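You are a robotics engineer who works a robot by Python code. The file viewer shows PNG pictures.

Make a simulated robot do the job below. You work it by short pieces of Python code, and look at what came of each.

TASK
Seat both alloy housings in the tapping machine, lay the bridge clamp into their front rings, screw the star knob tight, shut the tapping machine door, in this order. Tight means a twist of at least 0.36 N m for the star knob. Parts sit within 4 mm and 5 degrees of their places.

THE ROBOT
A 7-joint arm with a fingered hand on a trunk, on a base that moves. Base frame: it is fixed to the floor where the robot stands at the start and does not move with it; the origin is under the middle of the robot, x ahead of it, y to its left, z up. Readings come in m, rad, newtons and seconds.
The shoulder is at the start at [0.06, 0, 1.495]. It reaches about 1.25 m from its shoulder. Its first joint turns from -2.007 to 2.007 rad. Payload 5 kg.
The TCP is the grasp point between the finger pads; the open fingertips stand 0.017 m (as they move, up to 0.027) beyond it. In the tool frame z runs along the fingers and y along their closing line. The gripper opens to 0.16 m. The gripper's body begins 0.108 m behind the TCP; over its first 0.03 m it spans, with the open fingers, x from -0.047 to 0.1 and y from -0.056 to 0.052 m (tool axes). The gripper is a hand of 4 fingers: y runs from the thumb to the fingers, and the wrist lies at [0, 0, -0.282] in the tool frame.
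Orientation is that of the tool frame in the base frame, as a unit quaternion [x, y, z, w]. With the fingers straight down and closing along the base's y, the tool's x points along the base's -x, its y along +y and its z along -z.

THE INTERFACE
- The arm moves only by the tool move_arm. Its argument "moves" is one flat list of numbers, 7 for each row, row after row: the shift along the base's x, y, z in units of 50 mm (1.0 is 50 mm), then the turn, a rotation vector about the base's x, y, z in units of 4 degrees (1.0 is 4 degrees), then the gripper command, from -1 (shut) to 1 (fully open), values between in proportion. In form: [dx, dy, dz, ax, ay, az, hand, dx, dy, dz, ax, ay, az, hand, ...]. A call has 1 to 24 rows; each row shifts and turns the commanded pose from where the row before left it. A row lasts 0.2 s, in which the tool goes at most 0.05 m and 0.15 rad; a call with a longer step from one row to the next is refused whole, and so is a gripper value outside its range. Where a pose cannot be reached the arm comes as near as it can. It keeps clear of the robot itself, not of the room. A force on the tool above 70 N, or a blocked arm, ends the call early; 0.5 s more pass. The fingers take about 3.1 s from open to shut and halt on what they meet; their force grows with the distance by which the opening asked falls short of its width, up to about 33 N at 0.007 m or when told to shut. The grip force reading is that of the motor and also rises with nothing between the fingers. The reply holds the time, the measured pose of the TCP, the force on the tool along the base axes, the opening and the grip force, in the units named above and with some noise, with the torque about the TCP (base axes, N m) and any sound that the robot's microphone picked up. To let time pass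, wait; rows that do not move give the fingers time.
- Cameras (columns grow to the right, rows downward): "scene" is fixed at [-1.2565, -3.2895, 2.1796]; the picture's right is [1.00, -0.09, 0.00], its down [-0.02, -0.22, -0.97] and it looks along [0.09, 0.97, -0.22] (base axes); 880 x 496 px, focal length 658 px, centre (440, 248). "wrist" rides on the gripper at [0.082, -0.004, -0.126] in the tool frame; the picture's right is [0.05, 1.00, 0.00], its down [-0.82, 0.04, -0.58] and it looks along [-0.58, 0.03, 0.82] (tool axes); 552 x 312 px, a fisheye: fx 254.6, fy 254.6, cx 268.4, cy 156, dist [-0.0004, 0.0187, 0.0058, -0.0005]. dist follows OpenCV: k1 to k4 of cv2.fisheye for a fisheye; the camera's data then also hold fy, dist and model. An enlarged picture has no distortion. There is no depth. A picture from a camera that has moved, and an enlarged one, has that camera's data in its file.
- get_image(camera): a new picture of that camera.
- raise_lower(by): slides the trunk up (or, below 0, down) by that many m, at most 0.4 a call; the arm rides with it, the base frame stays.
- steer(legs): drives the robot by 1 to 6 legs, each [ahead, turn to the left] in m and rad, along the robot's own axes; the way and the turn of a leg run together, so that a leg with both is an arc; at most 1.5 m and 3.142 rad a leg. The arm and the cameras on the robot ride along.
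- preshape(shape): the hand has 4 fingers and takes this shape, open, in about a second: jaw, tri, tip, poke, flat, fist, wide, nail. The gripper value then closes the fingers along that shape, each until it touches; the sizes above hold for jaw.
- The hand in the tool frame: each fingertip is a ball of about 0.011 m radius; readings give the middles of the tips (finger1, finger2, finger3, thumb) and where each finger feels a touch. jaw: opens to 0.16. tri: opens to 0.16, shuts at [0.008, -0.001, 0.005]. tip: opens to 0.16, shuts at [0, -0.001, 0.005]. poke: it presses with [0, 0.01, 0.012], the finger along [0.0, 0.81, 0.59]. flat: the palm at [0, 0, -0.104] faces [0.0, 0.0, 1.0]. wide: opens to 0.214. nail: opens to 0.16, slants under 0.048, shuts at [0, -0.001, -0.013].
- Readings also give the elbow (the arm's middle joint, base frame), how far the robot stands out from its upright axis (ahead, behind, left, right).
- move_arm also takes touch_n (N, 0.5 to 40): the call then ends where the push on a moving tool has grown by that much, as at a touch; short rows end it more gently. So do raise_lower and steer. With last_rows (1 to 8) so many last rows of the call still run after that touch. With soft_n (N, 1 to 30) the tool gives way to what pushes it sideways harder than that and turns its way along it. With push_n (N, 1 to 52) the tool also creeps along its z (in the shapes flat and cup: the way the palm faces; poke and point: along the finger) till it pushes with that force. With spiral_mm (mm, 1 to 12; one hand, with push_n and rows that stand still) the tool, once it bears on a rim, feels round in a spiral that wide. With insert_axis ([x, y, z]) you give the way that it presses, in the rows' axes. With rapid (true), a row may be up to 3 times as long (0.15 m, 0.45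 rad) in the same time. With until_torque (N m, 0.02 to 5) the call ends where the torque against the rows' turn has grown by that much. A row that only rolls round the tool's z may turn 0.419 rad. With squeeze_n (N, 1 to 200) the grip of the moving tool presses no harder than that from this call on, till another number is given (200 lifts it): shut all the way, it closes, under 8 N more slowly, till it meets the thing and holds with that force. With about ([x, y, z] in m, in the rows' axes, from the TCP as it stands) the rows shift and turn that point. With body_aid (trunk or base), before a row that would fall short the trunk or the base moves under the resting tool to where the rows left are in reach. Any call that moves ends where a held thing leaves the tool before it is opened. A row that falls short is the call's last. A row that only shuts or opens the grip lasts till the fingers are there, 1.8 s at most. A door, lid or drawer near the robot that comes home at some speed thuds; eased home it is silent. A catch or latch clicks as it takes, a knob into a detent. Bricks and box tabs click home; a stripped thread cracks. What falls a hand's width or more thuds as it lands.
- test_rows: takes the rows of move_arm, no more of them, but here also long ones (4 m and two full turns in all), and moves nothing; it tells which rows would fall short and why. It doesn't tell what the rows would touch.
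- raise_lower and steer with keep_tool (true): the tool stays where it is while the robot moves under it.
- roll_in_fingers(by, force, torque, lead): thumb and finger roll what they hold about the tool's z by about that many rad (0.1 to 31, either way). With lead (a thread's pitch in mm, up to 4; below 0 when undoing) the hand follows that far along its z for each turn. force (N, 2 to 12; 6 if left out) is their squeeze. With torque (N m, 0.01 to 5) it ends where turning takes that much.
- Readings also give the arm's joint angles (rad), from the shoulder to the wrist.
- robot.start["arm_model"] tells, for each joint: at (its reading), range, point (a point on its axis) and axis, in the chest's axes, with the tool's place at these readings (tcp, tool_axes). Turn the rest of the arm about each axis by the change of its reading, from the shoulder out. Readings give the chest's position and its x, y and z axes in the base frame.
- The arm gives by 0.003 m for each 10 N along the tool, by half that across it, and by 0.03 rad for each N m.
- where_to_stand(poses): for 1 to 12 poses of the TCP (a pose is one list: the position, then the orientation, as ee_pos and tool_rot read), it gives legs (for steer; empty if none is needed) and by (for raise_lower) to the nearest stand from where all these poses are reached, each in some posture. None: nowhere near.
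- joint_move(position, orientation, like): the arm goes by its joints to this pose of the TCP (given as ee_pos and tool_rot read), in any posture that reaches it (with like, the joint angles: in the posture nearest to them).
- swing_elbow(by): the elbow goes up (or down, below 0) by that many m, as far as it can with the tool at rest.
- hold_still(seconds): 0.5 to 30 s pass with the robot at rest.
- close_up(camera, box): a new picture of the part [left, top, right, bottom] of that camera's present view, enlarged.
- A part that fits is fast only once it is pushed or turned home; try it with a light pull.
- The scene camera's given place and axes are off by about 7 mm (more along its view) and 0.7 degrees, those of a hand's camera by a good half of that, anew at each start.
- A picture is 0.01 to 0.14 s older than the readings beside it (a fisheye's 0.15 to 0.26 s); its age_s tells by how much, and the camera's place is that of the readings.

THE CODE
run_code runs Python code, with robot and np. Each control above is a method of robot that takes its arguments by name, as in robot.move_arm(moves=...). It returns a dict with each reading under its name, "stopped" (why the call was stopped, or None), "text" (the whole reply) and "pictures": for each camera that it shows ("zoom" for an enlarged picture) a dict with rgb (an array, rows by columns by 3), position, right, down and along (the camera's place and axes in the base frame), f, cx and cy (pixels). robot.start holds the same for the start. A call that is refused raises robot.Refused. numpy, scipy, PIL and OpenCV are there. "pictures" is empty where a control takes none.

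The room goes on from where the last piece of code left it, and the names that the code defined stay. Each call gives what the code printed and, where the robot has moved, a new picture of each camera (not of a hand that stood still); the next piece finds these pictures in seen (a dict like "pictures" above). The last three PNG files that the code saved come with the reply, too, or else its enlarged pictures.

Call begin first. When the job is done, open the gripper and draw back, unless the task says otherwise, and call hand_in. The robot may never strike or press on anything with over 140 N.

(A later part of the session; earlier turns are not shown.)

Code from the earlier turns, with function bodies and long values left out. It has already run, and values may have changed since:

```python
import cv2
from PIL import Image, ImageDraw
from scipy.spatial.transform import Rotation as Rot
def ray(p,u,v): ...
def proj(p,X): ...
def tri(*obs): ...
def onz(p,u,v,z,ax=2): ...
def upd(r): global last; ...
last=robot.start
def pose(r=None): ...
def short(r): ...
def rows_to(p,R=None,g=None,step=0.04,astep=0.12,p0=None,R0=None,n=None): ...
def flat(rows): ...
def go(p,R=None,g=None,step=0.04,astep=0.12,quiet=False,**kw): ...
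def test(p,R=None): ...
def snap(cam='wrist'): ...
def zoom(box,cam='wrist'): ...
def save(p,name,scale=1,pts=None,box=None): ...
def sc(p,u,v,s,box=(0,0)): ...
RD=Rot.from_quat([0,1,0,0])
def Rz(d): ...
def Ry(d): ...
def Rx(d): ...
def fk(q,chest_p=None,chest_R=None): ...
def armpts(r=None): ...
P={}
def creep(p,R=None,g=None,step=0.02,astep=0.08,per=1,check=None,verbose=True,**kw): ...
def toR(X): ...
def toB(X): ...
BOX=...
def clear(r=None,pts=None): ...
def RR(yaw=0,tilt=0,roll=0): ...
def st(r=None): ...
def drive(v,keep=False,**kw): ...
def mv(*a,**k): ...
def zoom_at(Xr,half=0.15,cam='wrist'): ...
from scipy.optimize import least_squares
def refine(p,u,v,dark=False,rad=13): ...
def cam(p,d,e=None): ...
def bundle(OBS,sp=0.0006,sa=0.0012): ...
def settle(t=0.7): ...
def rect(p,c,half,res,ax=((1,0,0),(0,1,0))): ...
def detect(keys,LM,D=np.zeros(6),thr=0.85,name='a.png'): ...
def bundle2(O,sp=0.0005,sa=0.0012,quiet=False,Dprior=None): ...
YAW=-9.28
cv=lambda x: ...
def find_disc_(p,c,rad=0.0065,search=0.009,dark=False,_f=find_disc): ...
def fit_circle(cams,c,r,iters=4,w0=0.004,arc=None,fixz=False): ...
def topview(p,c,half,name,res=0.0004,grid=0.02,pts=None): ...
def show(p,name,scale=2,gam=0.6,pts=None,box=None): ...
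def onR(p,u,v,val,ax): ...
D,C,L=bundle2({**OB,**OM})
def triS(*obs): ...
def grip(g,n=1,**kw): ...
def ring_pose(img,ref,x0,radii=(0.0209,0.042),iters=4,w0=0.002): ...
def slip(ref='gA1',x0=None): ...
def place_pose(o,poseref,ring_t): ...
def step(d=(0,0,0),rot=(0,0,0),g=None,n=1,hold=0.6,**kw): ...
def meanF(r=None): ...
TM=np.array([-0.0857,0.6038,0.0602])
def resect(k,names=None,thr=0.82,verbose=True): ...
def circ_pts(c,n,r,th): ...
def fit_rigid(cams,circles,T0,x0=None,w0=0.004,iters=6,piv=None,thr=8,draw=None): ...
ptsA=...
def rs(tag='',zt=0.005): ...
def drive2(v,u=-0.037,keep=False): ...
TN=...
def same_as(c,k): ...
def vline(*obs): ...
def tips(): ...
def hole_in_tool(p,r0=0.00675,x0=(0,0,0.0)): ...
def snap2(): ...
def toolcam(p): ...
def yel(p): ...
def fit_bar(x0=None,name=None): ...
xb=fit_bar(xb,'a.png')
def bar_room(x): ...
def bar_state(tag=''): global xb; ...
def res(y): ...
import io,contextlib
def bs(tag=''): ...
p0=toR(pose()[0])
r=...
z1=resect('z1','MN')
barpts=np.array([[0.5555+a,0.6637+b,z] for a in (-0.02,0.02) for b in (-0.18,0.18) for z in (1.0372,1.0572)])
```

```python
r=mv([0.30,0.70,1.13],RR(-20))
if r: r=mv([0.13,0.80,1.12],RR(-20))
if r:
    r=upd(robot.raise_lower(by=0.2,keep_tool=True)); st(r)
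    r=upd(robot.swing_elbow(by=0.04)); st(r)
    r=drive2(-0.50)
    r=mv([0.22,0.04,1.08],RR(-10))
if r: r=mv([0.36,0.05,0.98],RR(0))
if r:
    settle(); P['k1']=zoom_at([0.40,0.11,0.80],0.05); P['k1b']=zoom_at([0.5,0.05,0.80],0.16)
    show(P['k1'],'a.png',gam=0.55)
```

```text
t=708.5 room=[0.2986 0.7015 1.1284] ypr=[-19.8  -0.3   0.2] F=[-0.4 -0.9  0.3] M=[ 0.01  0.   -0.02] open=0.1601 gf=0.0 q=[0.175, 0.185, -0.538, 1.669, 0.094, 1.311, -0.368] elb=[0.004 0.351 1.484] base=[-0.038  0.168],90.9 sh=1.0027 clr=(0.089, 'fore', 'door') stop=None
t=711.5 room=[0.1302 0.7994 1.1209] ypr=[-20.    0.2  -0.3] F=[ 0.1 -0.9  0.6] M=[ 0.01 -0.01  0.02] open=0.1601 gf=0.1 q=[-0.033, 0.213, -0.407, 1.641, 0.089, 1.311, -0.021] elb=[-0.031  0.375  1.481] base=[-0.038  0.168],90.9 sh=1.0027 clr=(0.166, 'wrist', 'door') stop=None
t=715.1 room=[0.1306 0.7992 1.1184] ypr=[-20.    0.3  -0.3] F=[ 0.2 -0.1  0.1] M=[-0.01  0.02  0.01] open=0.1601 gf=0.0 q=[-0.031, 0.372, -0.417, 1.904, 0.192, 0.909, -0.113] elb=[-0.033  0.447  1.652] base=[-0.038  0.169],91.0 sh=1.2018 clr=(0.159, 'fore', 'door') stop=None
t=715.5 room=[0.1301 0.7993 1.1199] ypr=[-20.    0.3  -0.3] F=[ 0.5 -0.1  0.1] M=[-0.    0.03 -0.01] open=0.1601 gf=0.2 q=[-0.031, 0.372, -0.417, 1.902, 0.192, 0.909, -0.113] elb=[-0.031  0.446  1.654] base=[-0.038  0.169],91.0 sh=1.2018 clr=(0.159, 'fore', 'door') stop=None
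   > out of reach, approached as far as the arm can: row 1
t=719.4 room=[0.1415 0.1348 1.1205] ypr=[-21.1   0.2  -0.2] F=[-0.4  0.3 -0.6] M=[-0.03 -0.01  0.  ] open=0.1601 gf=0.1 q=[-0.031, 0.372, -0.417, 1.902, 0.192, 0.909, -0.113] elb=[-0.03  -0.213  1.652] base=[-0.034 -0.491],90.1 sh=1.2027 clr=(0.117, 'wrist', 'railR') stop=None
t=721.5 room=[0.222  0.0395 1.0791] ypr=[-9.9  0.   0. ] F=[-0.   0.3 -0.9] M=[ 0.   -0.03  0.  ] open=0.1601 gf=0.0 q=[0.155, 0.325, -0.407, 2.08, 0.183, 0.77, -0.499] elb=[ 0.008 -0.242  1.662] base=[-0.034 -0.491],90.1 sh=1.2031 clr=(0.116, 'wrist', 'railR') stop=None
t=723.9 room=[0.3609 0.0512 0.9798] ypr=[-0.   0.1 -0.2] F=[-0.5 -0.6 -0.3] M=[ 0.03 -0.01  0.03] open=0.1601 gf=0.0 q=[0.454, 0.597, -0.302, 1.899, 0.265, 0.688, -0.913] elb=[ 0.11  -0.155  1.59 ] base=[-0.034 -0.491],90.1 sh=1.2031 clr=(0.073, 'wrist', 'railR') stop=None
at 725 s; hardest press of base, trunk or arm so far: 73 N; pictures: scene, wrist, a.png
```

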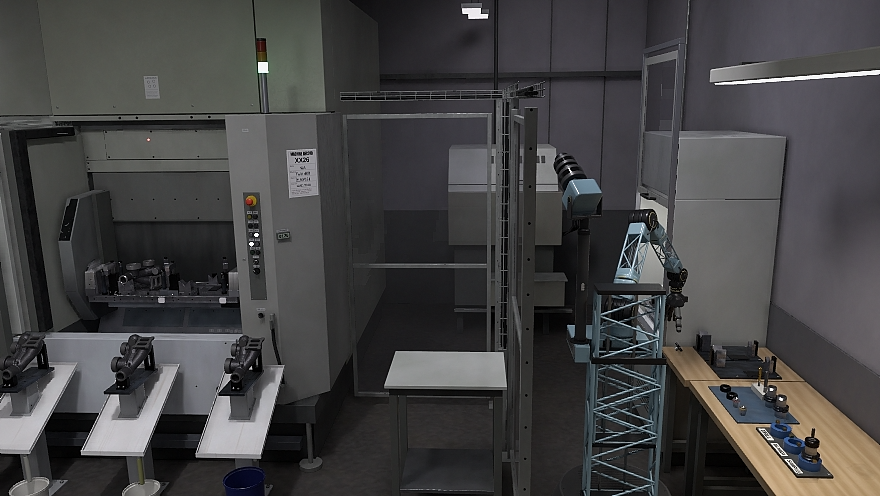

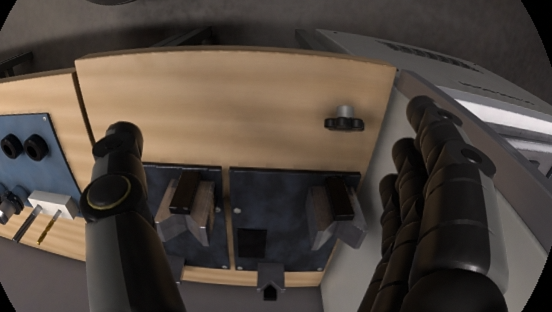

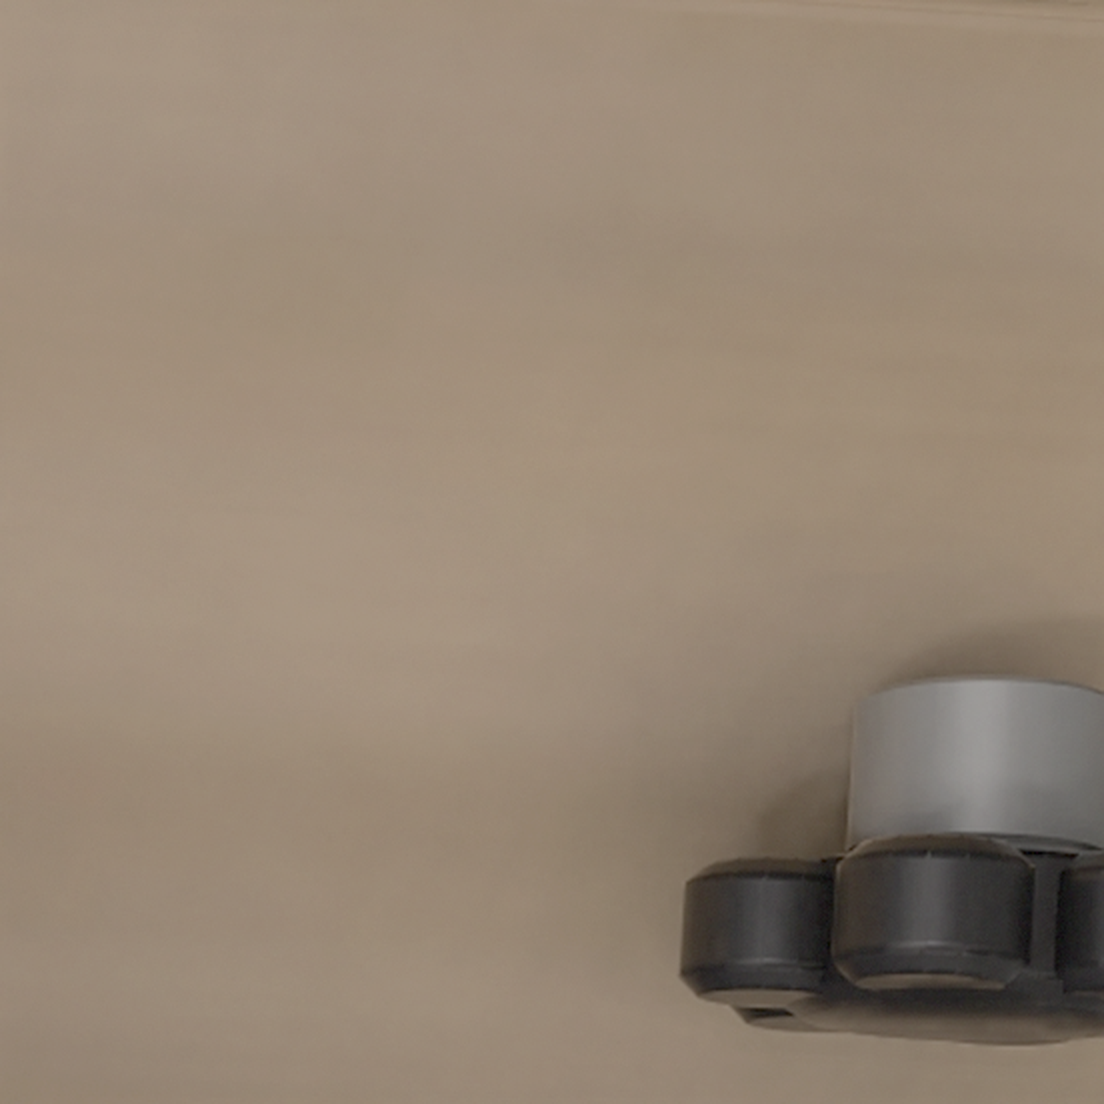

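```python
k1=resect('k1b','AB'); print(toR(onz(k1,*proj(k1,toB([0.42,0.13,0.8]))[0],0.8)))
p=cam(snap(),D); kc=onR(p,345,120,0.80,2); print(kc)
P['k1']=zoom_at(kc,0.05); show(P['k1'],'a.png',gam=0.55)
r=mv([0.44,0.03,0.93],RR(70),per=4,g=0.2)
if r:
    settle(); P['k2']=zoom_at(kc,0.05); P['k2b']=zoom_at([0.55,0.08,0.80],0.14); show(P['k2'],'b.png',gam=0.55)
Zs=zoom([660,325,705,365],'scene'); show(Zs,'c.png',1,gam=0.6)
```

```text
k1b ['A3', 'B1', 'B2', 'B3'] corr [-0.0005 -0.0001  0.0001 -0.0006  0.0005  0.0003] cost 0.7
[0.42 0.13 0.8 ]
[0.4257 0.1588 0.8   ]
t=729.2 room=[0.4384 0.0309 0.9305] ypr=[69.9  0.2  0.1] F=[ 0.8 -0.1  0. ] M=[-0.   -0.05 -0.02] open=0.0958 gf=0.0 q=[0.815, 0.702, 0.017, 1.796, -0.017, 0.648, -2.011] elb=[ 0.218 -0.187  1.554] base=[-0.034 -0.491],90.1 sh=1.2027 clr=(0.101, 'wrist', 'railR') stop=None
at 730 s; hardest press of base, trunk or arm so far: 73 N; pictures: scene, wrist, a.png, b.png, c.png
```

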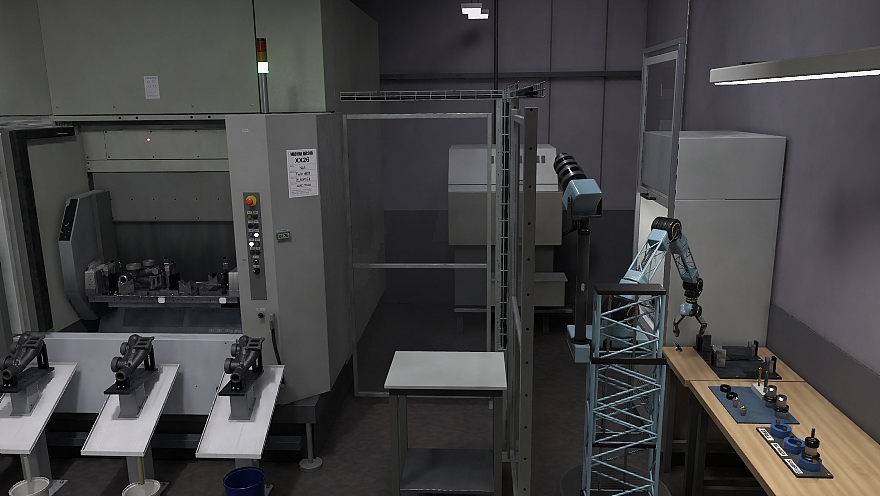

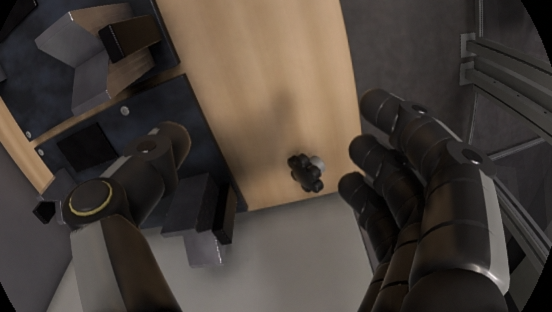

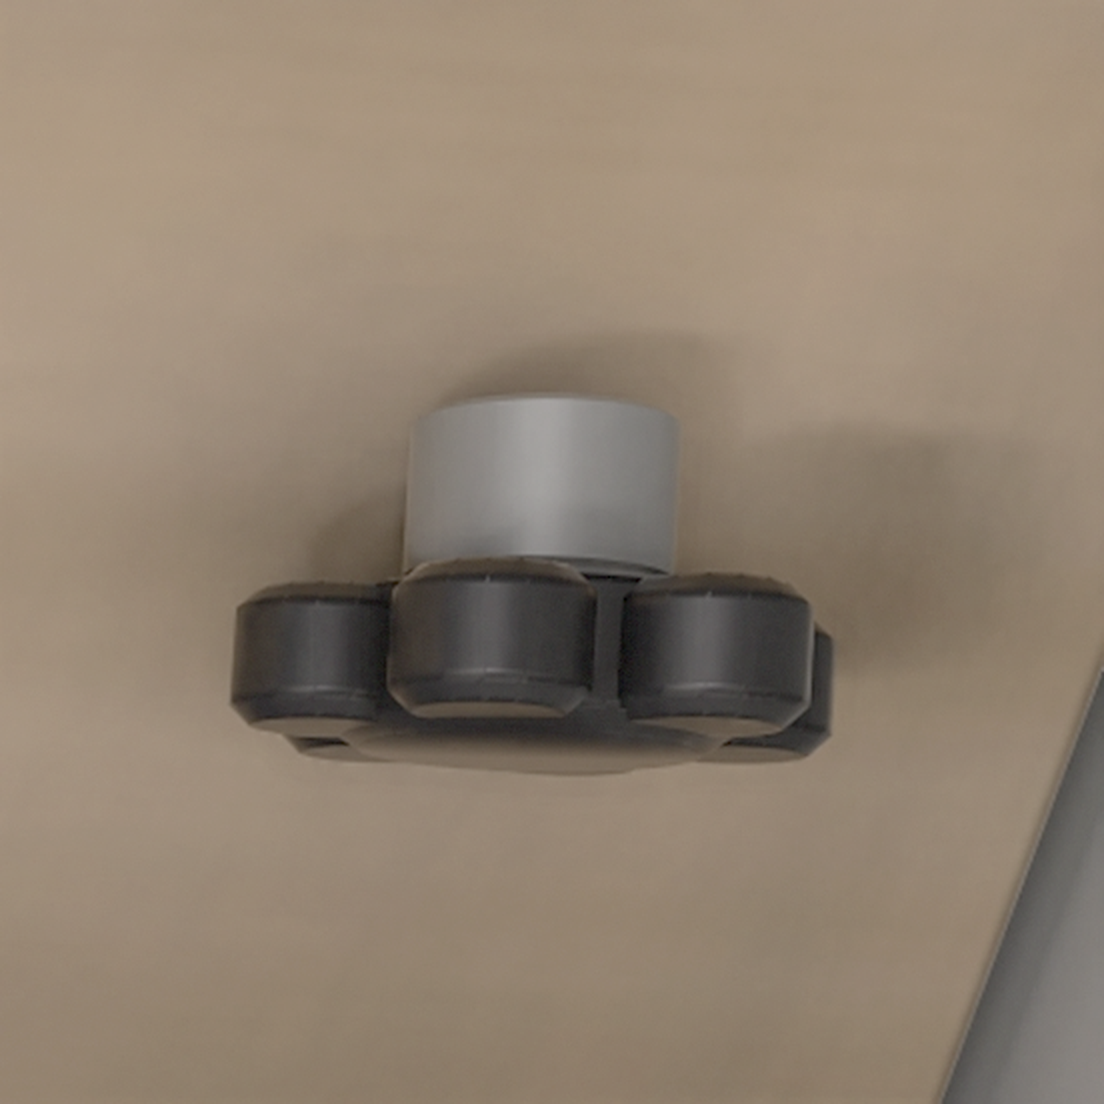

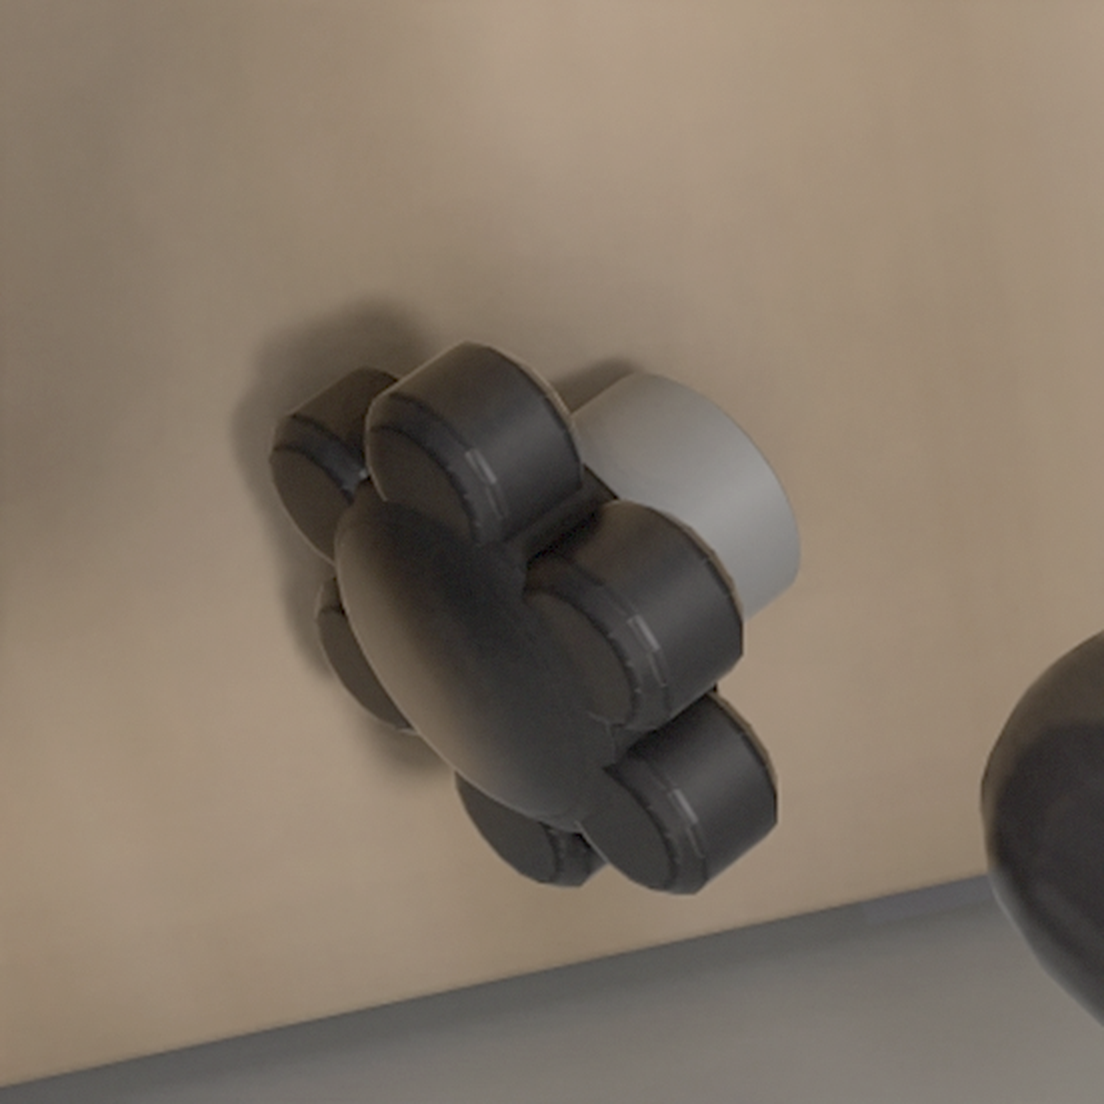

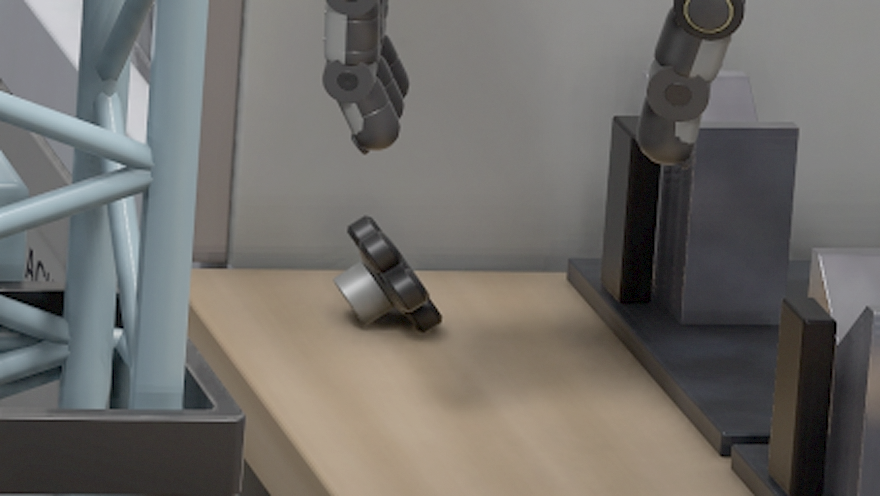

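```python
def knob_sdf(X,dim):
    # frame: origin at the wheel's mid plane, z toward the dome
    Rl,rl,t,rh,lh,rc=dim
    r=np.hypot(X[...,0],X[...,1]); a=(np.arctan2(X[...,1],X[...,0])+np.pi/6)%(np.pi/3)-np.pi/6
    dl=np.hypot(r*np.cos(a)-Rl,r*np.sin(a))-rl; dz=np.abs(X[...,2])-t/2
    lobe=np.maximum(np.maximum(dl,dz),(dl+dz+0.002)/np.sqrt(2))
    core=np.maximum(r-rc,dz)
    hub=np.maximum(r-rh,np.abs(X[...,2]+(t/2+lh)/2)-(t/2+lh)/2)
    dome=(np.sqrt((r/0.0185)**2+((X[...,2]-t/2+0.001)/0.004)**2)-1)*0.004
    return np.minimum(np.minimum(lobe,core),np.minimum(hub,dome))
def knob_mask(p):
    a=cv2.GaussianBlur(p['rgb'],(0,0),1.0).astype(float); s=(a[...,0]-a[...,2])/(a.sum(2)/3+8); v=a.mean(2)
    return a,s,v
def outline(p,cen,name=None):
    a,s,v=knob_mask(p); m=np.full(s.shape,cv2.GC_PR_BGD,np.uint8)
    u,w=proj(p,toB(cen))[0]; R=p['f']*0.042/np.linalg.norm(toB(cen)-p['position'])*1.25
    yy,xx=np.mgrid[:s.shape[0],:s.shape[1]]; rr=np.hypot(xx-u,yy-w)
    m[(s<0.25)&(rr<R)]=cv2.GC_PR_FGD; m[rr>R]=cv2.GC_BGD; m[(s<0.12)&(rr<R*0.8)]=cv2.GC_FGD; m[rr<R*0.15]=cv2.GC_FGD
    cv2.grabCut(np.ascontiguousarray(p['rgb']),m,None,np.zeros((1,65)),np.zeros((1,65)),4,cv2.GC_INIT_WITH_MASK)
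    mk=((m==1)|(m==3)).astype(np.uint8); cs_,_=cv2.findContours(mk,cv2.RETR_EXTERNAL,cv2.CHAIN_APPROX_NONE)
    return max(cs_,key=cv2.contourArea)[::6,0,:].astype(float)
def fit_knob(cams,outs,x0,dim0,free=False,name=None,room=True):
    RS=[ray(p,*k) for p,o in zip(cams,outs) for k in o]
    O=np.array([a for a,b in RS]); Dd=np.array([b for a,b in RS])
    if room: O=toR(O); Dd=toR(Dd)
    R0=x0[1]
    def res(y):
        c=y[:3]; Rk=Rot.from_rotvec(y[3:6])*R0; dim=y[6:] if free else dim0
        o=Rk.inv().apply(O-c); d=Rk.inv().apply(Dd); t0=-(o*d).sum(1); ts=np.linspace(-0.04,0.04,161)
        return knob_sdf(o[:,None]+d[:,None]*(t0[:,None]+ts)[...,None],dim).min(1)
    y=np.r_[x0[0],0,0,0,dim0 if free else []]
    for fs in [0.002,0.0004]:
        s=least_squares(res,y,loss='cauchy',f_scale=fs,x_scale=np.r_[[.001]*3,[.03]*3,[.001]*(6 if free else 0)],diff_step=None); y=s.x
    Rk=Rot.from_rotvec(y[3:6])*R0; dim=y[6:] if free else dim0
    print('centre',y[:3],'axis',Rk.apply([0,0,1]),'lobe dir',Rk.apply([1,0,0]),'dim',np.round(dim,4),'med',round(float(np.median(np.abs(s.fun))),5))
    if name:
        im=Image.new('RGB',(552*len(cams),552)); i=0
        for k,(p,o) in enumerate(zip(cams,outs)):
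            t=Image.fromarray((255*(p['rgb']/255.)**0.6).astype(np.uint8)); d=ImageDraw.Draw(t)
            for u,v in o: d.ellipse([u-1,v-1,u+1,v+1],fill='lime' if abs(s.fun[i])<0.0006 else 'red'); i+=1
            im.paste(t,(552*k,0))
        im.save(name)
    return y[:3],Rk,np.array(dim)
kc1=same_as(k1,'k1'); kc2=same_as(resect('k2b','AB'),'k2')
c0k=triS((sc(kc1,530,665,2),0),(sc(kc2,520,620,2),0)); print(c0k)
outs=[outline(p,c0k[0]) for p in (kc1,kc2)]
kC,kR,KD=fit_knob([kc1,kc2],outs,(c0k[0],Rz(10)*Ry(55)),[0.021,0.009,0.014,0.013,0.017,0.021],free=True,name='a.png')
```

```text
k2b ['B1'] corr [-0.0003 -0.0002 -0.0002 -0.0003  0.0007 -0.0002] cost 0.2
(array([0.4287, 0.1573, 0.8062]), [0.0002, 0.0002])
centre [0.4288 0.1575 0.8062] axis [ 0.8163 -0.0122  0.5775] lobe dir [ 0.51    0.4845 -0.7107] dim [0.0203 0.0084 0.0113 0.0122 0.0176 0.0085] med 0.00023
at 730 s; hardest press of base, trunk or arm so far: 73 N; pictures: a.png
```

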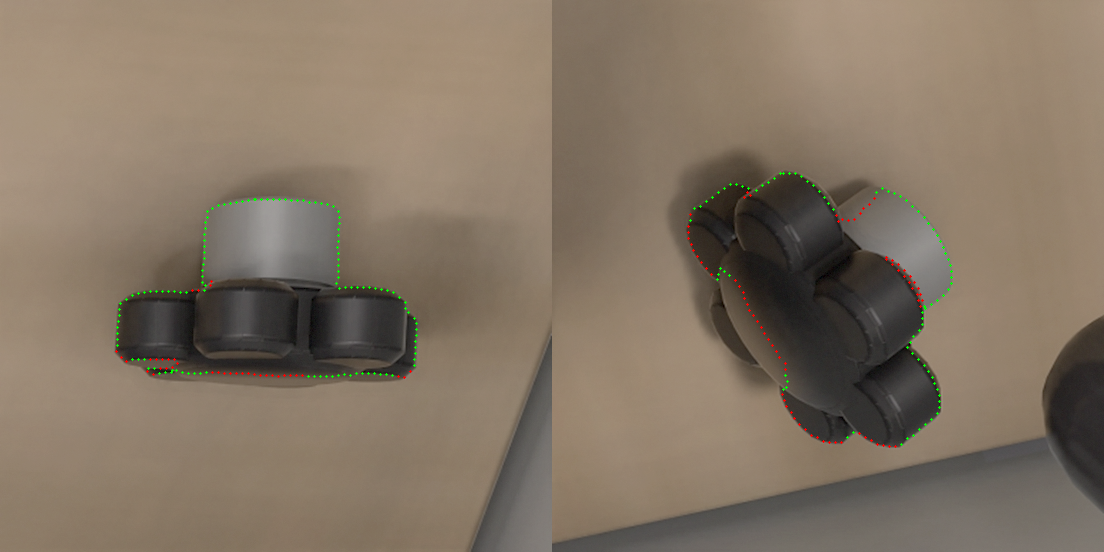

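```python
RK=Rz(YAW)*Rx(20)*Rz(90)*RD
def tcp_for(tip_room,R_,tip_tool): return np.array(tip_room)-toR(R_.apply(tip_tool))
TH=[0.0,-0.0925,0.004]
r=mv([0.37,0.05,0.93],RK,g=1.0,per=4)
if r: r=mv(tcp_for([0.455,0.1575,0.88],RK,TH),RK,step=0.012,per=3,touch_n=3,minc=0.02)
if r: r=mv(tcp_for([0.450,0.1575,0.832],RK,TH),RK,step=0.008,per=3,touch_n=2.5,minc=0.02)
settle(); st(); print(tips())
Zs=zoom([650,300,715,365],'scene'); show(Zs,'a.png',1.3,gam=0.6)
```

```text
t=732.1 room=[0.3695 0.0507 0.9306] ypr=[ 89.8 -20.3   0. ] F=[-0.1  0.3  1.1] M=[-0.03 -0.01  0.03] open=0.1595 gf=0.1 q=[1.169, 0.648, 0.429, 2.08, 0.033, 0.22, -2.449] elb=[ 0.258 -0.286  1.579] base=[-0.034 -0.491],90.1 sh=1.2026 clr=(0.119, 'wrist', 'railR') stop=None
CLEARANCE (0.013, 'wrist', 'railR')
t=738.6 room=[0.3629 0.1546 0.8822] ypr=[ 90.1 -19.6   0.1] F=[ 0.5 -1.1 -0.4] M=[-0.03  0.02 -0.01] open=0.1595 gf=0.1 q=[0.92, 0.792, 0.302, 1.88, 0.068, 0.237, -2.374] elb=[ 0.258 -0.188  1.527] base=[-0.034 -0.491],90.1 sh=1.203 clr=(0.013, 'wrist', 'railR') stop=None
t=739.3 room=[0.3626 0.1546 0.8824] ypr=[ 90.1 -19.7   0. ] F=[0.2 0.8 0.1] M=[ 0.01  0.02 -0.01] open=0.1595 gf=0.0 q=[0.92, 0.792, 0.302, 1.88, 0.068, 0.236, -2.374] elb=[ 0.258 -0.188  1.527] base=[-0.034 -0.491],90.1 sh=1.203 clr=(0.013, 'wrist', 'railR') stop=None
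   > mean force: [0.02, 0.09, 0.03]
[[0.272  0.1285 0.8669]
 [0.2715 0.1565 0.8766]
 [0.2712 0.1842 0.8868]
 [0.4561 0.1561 0.8788]]
at 739 s; hardest press of base, trunk or arm so far: 73 N; pictures: scene, wrist, a.png
```

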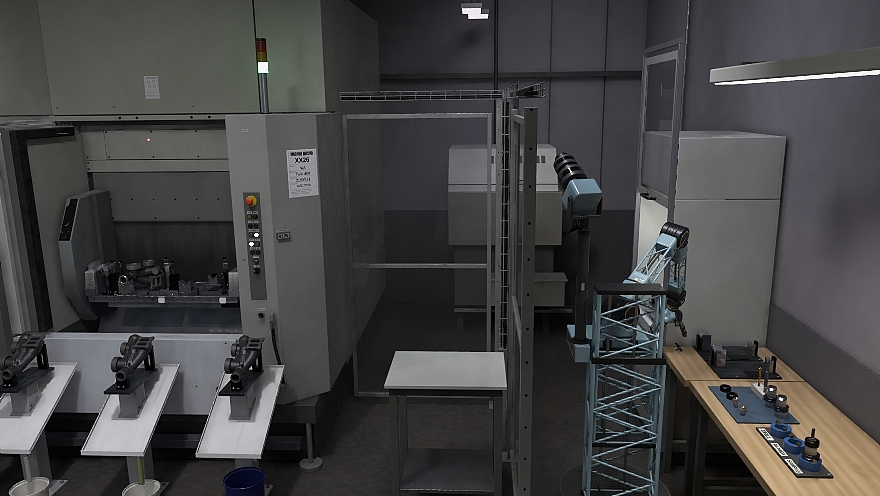

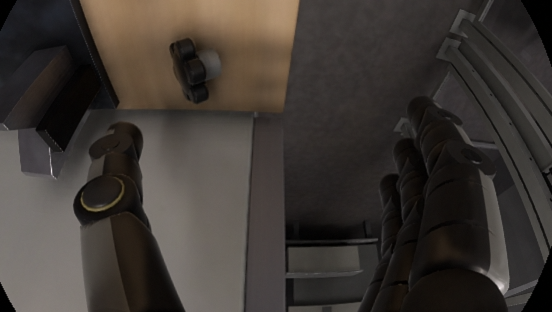

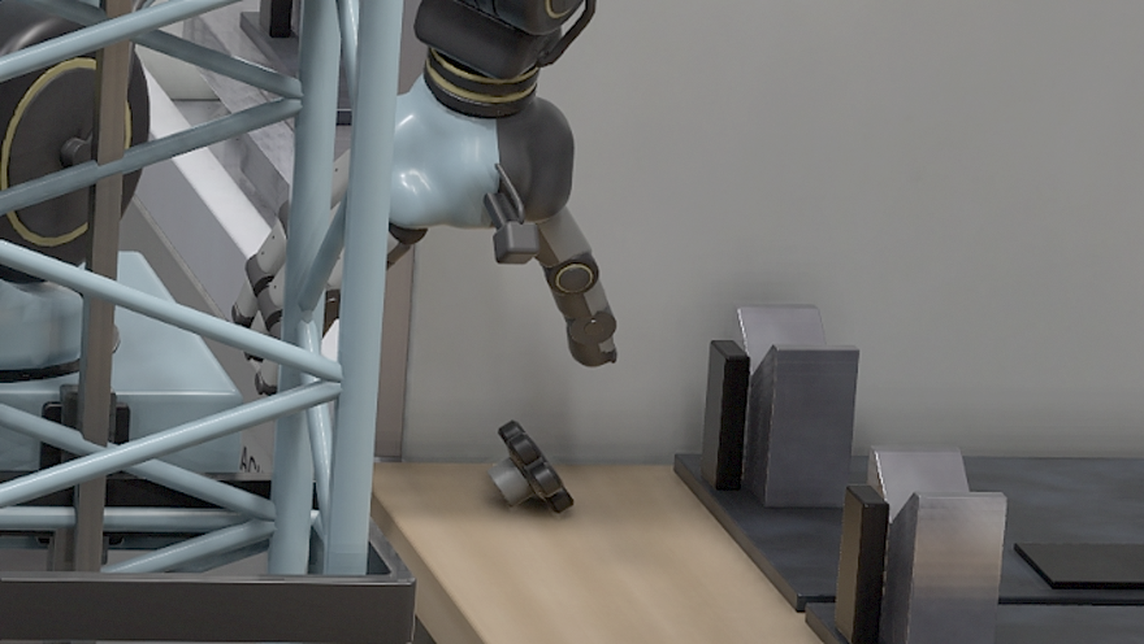

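```python
import inspect
print(BOX)
print(KD, TH)
st()
```

```text
{'wallR': ([0.385, 0.22, 0], [1.1, 0.262, 2.4]), 'wallL': ([0.32, 0.99, 0], [1.1, 1.09, 2.4]), 'door': ([0.29, 0.2, 1.585], [0.41, 1.05, 2.5]), 'low': ([0.37, 0.2, 0], [1.1, 1.05, 0.85]), 'back': ([0.9, 0.2, 0], [1.2, 1.05, 2]), 'head': ([0.69, 0.82, 1.38], [1, 1.05, 1.8]), 'spindle': ([0.72, 0.76, 1.22], [0.85, 0.97, 1.45]), 'roof': ([0.39, 0.2, 1.65], [1.1, 1.05, 2]), 'bench': ([0.32, -2, 0], [1.0, 0.2, 0.78]), 'fence': ([-1, -2, 0], [-0.46, 2, 2.2]), 'wall': ([0.944, -2, 0], [1.2, 0.3, 2.5]), 'railR': ([0.325, 0.2, 0.7], [0.39, 0.262, 2.4])}
[0.0203 0.0084 0.0113 0.0122 0.0176 0.0085] [0.0, -0.0925, 0.004]
t=739.3 room=[0.3626 0.1546 0.8824] ypr=[ 90.1 -19.7   0. ] F=[0.2 0.8 0.1] M=[ 0.01  0.02 -0.01] open=0.1595 gf=0.0 q=[0.92, 0.792, 0.302, 1.88, 0.068, 0.236, -2.374] elb=[ 0.258 -0.188  1.527] base=[-0.034 -0.491],90.1 sh=1.203 clr=(0.013, 'wrist', 'railR') stop=None
   > mean force: [0.02, 0.09, 0.03]
at 739 s; hardest press of base, trunk or arm so far: 73 N; pictures: none, as the robot has not moved
```

```python
p=snap('wrist'); show(p,'a.png',2,0.6,pts=np.array([[0.4288,0.1575,0.806]]))
z=zoom([630,270,730,370],'scene'); show(z,'b.png',1,0.7)
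print(tips())
```

```text
[[0.272  0.1285 0.8669]
 [0.2715 0.1565 0.8766]
 [0.2712 0.1842 0.8868]
 [0.4561 0.1561 0.8788]]
at 739 s; hardest press of base, trunk or arm so far: 73 N; pictures: a.png, b.png
```

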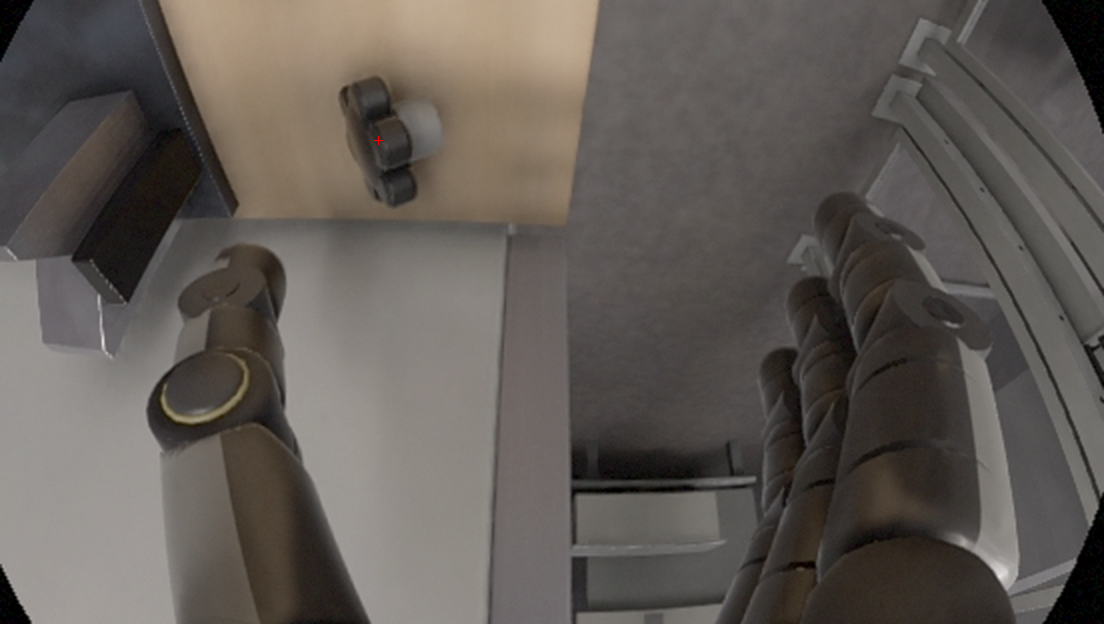

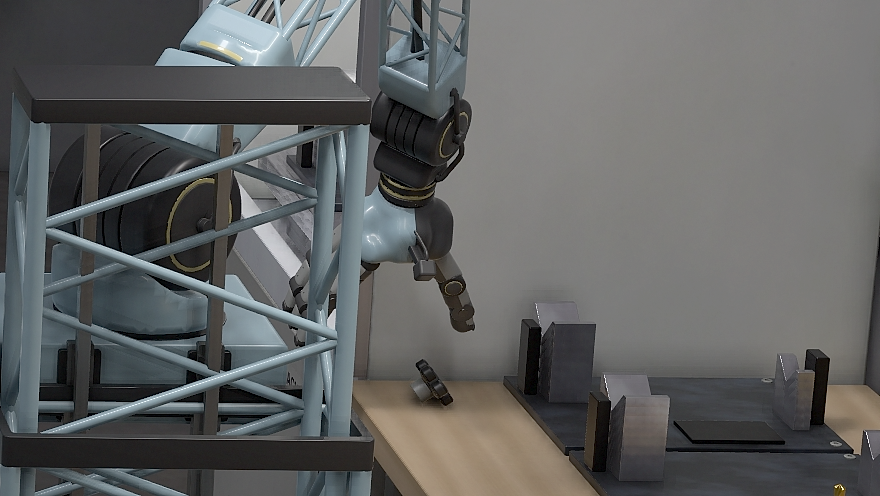

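```python
r=mv(tcp_for([0.452,0.1575,0.832],RK,TH),RK,step=0.008,touch_n=2.5,minc=0.0)
settle(); print(tips())
z=zoom([660,310,720,365],'scene'); show(z,'b.png',1,0.7)
```

```text
t=742.2 room=[0.3577 0.1557 0.835 ] ypr=[ 90.4 -20.1   0.1] F=[-0.5  0.  -0.4] M=[-0.02  0.01 -0.02] open=0.1595 gf=0.0 q=[0.922, 0.873, 0.305, 1.871, 0.049, 0.162, -2.374] elb=[ 0.278 -0.172  1.493] base=[-0.034 -0.491],90.1 sh=1.2029 clr=(0.013, 'wrist', 'railR') stop=None
[[0.2672 0.1295 0.8194]
 [0.2666 0.1576 0.8292]
 [0.2663 0.1852 0.8396]
 [0.4512 0.1576 0.8314]]
at 743 s; hardest press of base, trunk or arm so far: 73 N; pictures: scene, wrist, b.png
```

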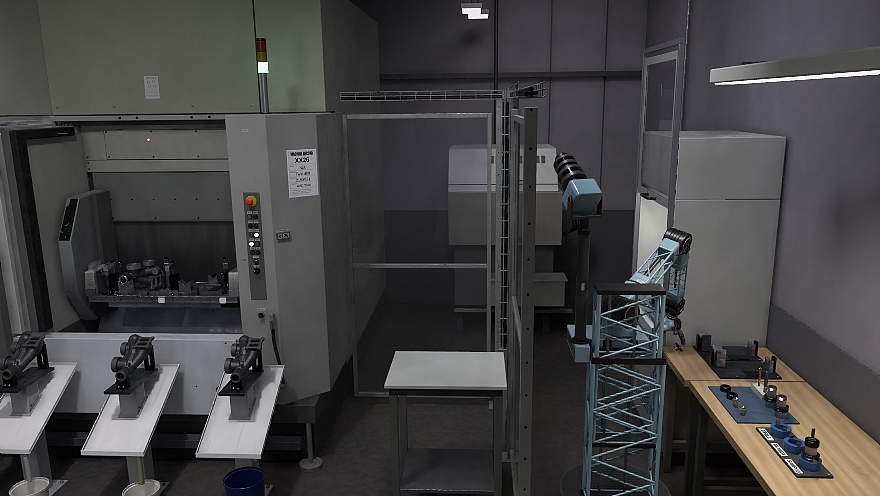

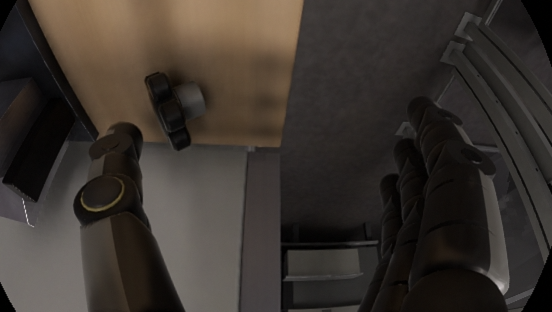

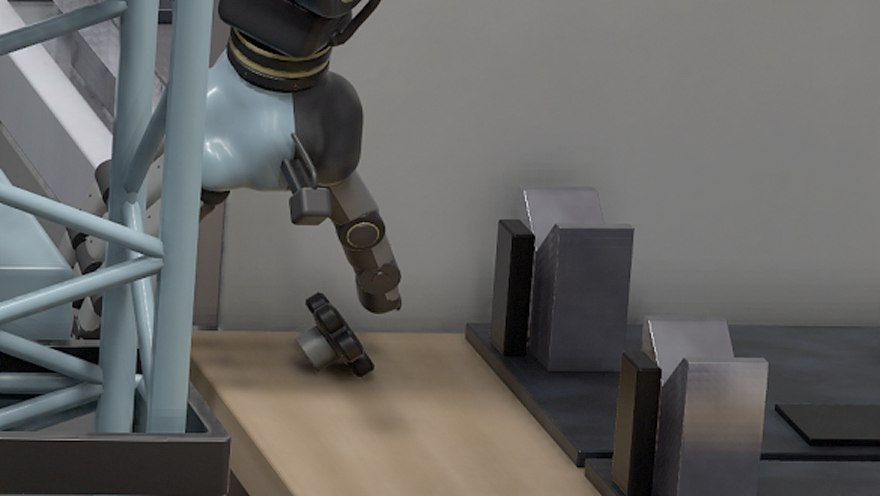

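```python
ims=[]
for u in [0.436,0.428,0.420,0.412]:
    r=mv(tcp_for([u,0.1575,0.832],RK,TH),RK,step=0.003,touch_n=2.5,minc=0.0,show=False)
    settle(0.6); print(u,tips()[3],meanF(), r is None)
    z=zoom([665,335,695,362],'scene'); ims.append(z['rgb'])
    if r is None: break
Image.fromarray((255*(np.hstack(ims)/255.)**0.7).astype(np.uint8)).save('b.png')
```

```text
0.436 [0.4392 0.1569 0.8333] [ 0.2735  0.1865 -0.11  ] False
0.428 [0.4283 0.1563 0.831 ] [ 0.2923 -0.1144  0.63  ] False
0.42 [0.4209 0.1586 0.8335] [-0.0602  0.1827  0.13  ] False
0.412 [0.4114 0.1572 0.8319] [ 0.2352  0.0486 -0.14  ] False
at 751 s; hardest press of base, trunk or arm so far: 73 N; pictures: scene, wrist
```

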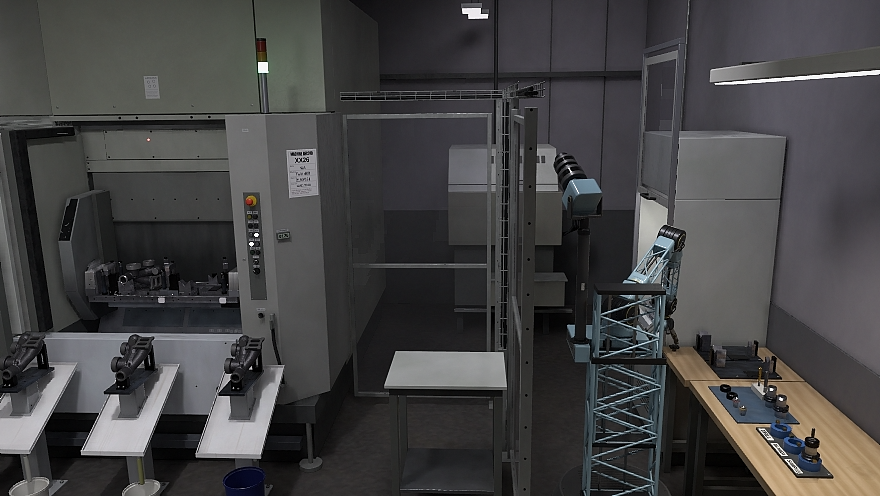

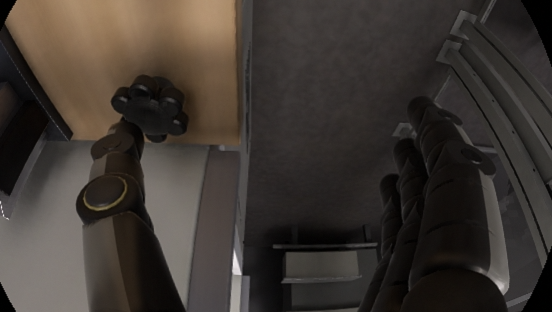

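View /b.png

```text
The path /b.png does not exist. Please provide a valid path.
```

```python
im=Image.fromarray((255*(np.hstack(ims)/255.)**0.7).astype(np.uint8)); im=im.resize((1600,int(im.height*1600/im.width))); im.save('c.png')
p=snap('wrist'); show(p,'a.png',2,0.6)
```

```text
at 751 s; hardest press of base, trunk or arm so far: 73 N; pictures: c.png, a.png
```

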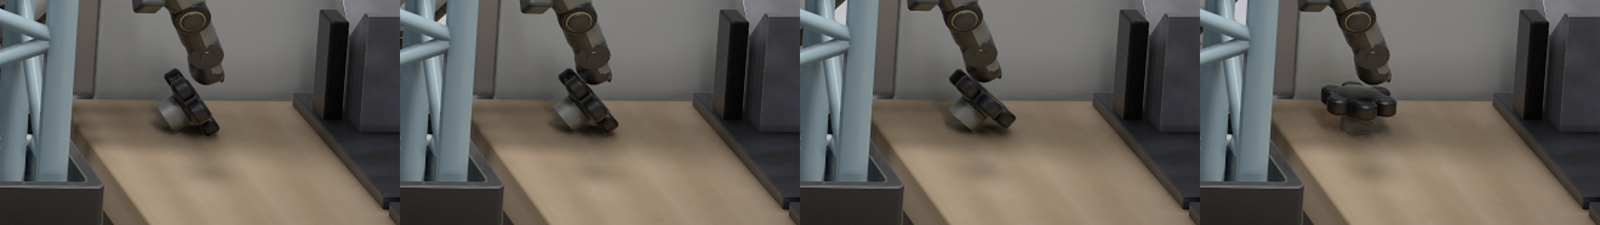

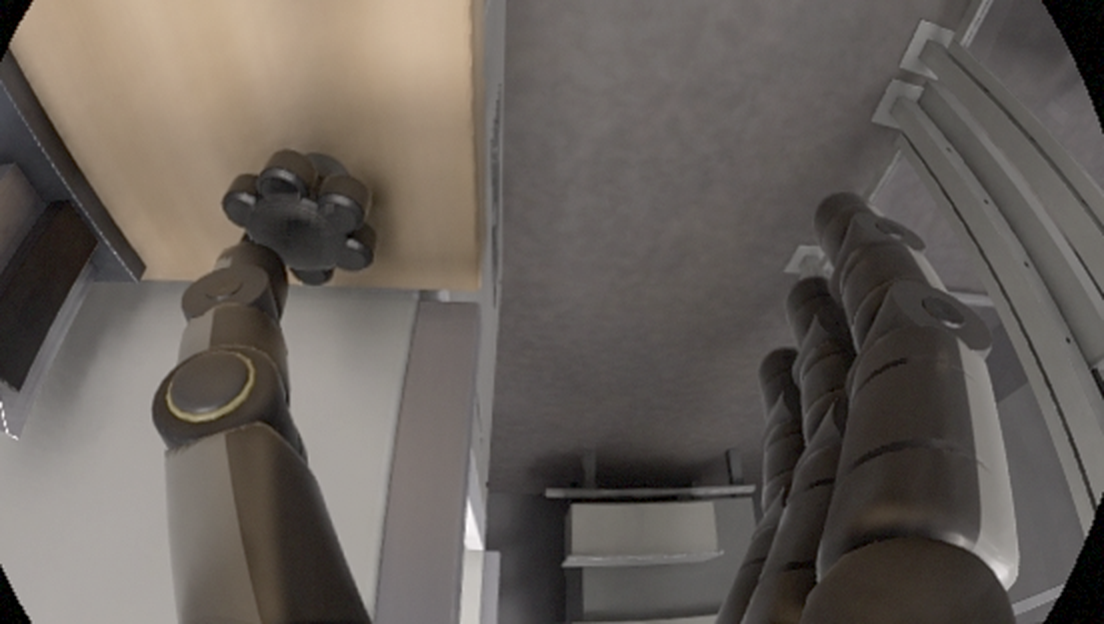

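```python
r=mv(tcp_for([0.416,0.150,0.875],RK,TH),RK,step=0.01,minc=0.0); settle()
K0=np.array([0.4045,0.1575,0.806])
P['ku1']=zoom_at(K0,0.06)
r=mv([0.40,0.13,0.90],RK,step=0.015,minc=0.0); settle()
P['ku2']=zoom_at(K0,0.06)
show(P['ku1'],'a.png',1,0.6,pts=K0[None]); show(P['ku2'],'b.png',1,0.6,pts=K0[None])
print([k for k in P])
```

```text
t=753.3 room=[0.3244 0.1484 0.8804] ypr=[ 90.2 -20.1   0.3] F=[-0.5  0.9  0.5] M=[-0.05  0.   -0.02] open=0.1599 gf=0.0 q=[0.902, 0.77, 0.321, 1.958, 0.047, 0.171, -2.32] elb=[ 0.25  -0.186  1.53 ] base=[-0.034 -0.491],90.1 sh=1.2029 clr=(0.019, 'wrist', 'railR') stop=None
t=756.3 room=[0.3997 0.1302 0.899 ] ypr=[ 89.7 -19.7   0.4] F=[-0.2 -0.1  0.7] M=[ 0.01 -0.04 -0.02] open=0.1599 gf=0.1 q=[1.004, 0.771, 0.321, 1.866, 0.084, 0.291, -2.442] elb=[ 0.269 -0.218  1.531] base=[-0.034 -0.491],90.1 sh=1.2027 clr=(0.04, 'wrist', 'railR') stop=None
['m1', 'm1b', 'm2', 'm2b', 'a90', 'b1', 'b1b', 'k1', 'b2', 'b2b', 'b3', 'b3b', 'b4', 't1', 't2', 'v1', 'v1b', 'v2', 'v2b', 'v3', 'v3b', 'v4', 'v4b', 'v5', 'v5b', 'v6', 'v6b', 'w1', 'w2', 'w3', 'w4', 'w5', 'w5b', 'w6', 'w6b', 'w7', 'w7b', 'w8', 'w8b', 's1', 's1b', 'gA0', 'gA1', 'gA2', 'gA3', 'gA4', 'pM0', 'x1', 'x2', 'rM0', 'rM1', 'gB0', 'gB1', 'y1', 'y2', 'y2s', 'c1', 'c2', 'c2b', 'c2c', 'c3', 'cg0', 'cg1', 'cg2', 'c4', 'cz', 'z1', 'k1b', 'k2', 'k2b', 'ku1', 'ku2']
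at 757 s; hardest press of base, trunk or arm so far: 73 N; pictures: scene, wrist, a.png, b.png
```

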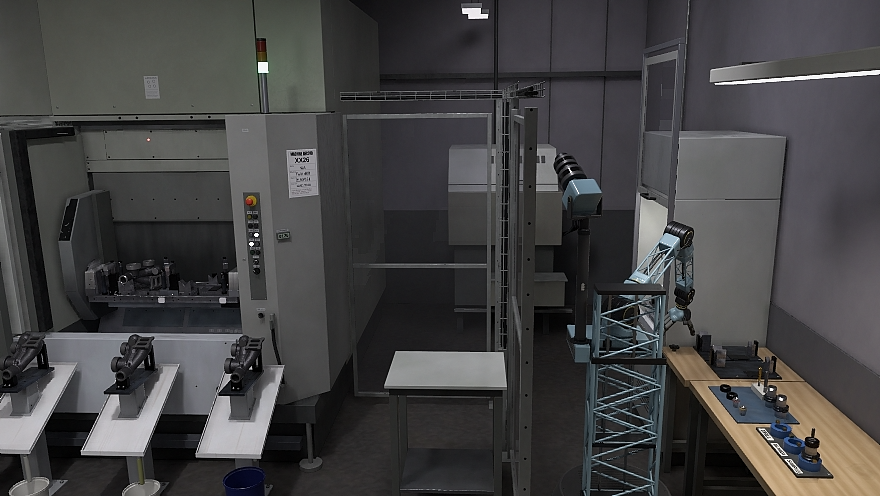

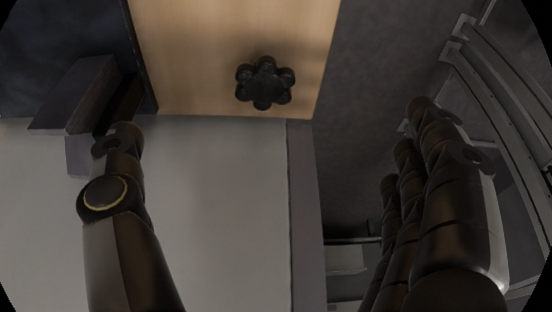

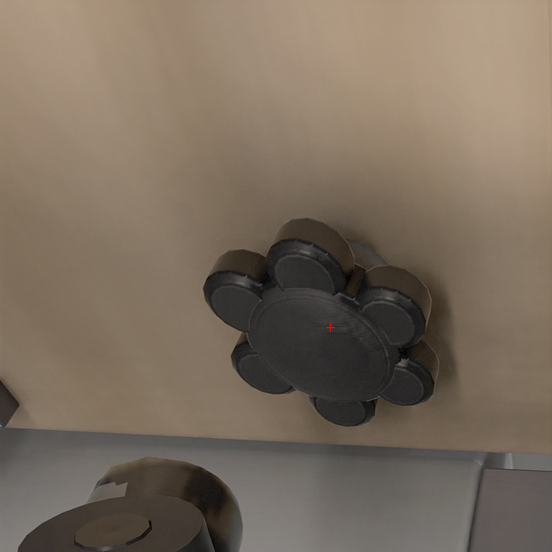

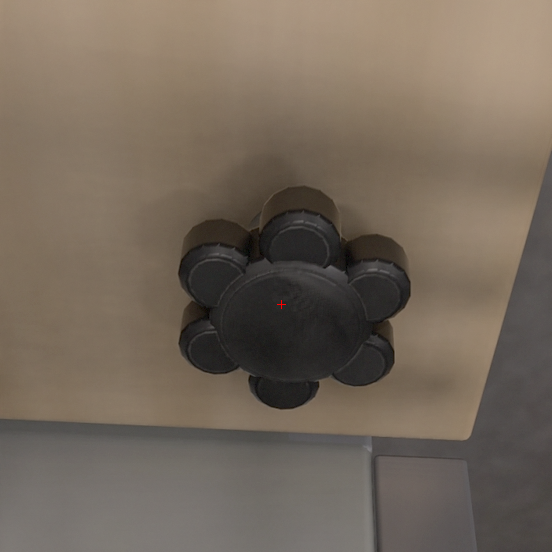

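```python
cs=[cam(P[k],D) for k in ('ku1','ku2')]
os_=[outline(c,K0) for c in cs]
cK,RKn,dK=fit_knob(cs,os_,(K0,Rz(30)),KD,name='a.png')
cK,RKn,dK=fit_knob(cs,os_,(cK,RKn),KD,free=True,name='b.png')
```

```text
centre [0.404  0.1571 0.8073] axis [-0.0393 -0.0316  0.9987] lobe dir [0.8903 0.4527 0.0493] dim [0.0203 0.0084 0.0113 0.0122 0.0176 0.0085] med 0.00051
centre [0.404  0.157  0.8069] axis [-0.0124 -0.0181  0.9998] lobe dir [0.8904 0.4549 0.0193] dim [0.0202 0.008  0.0147 0.001  0.009  0.0085] med 0.00036
at 757 s; hardest press of base, trunk or arm so far: 73 N; pictures: a.png, b.png
```

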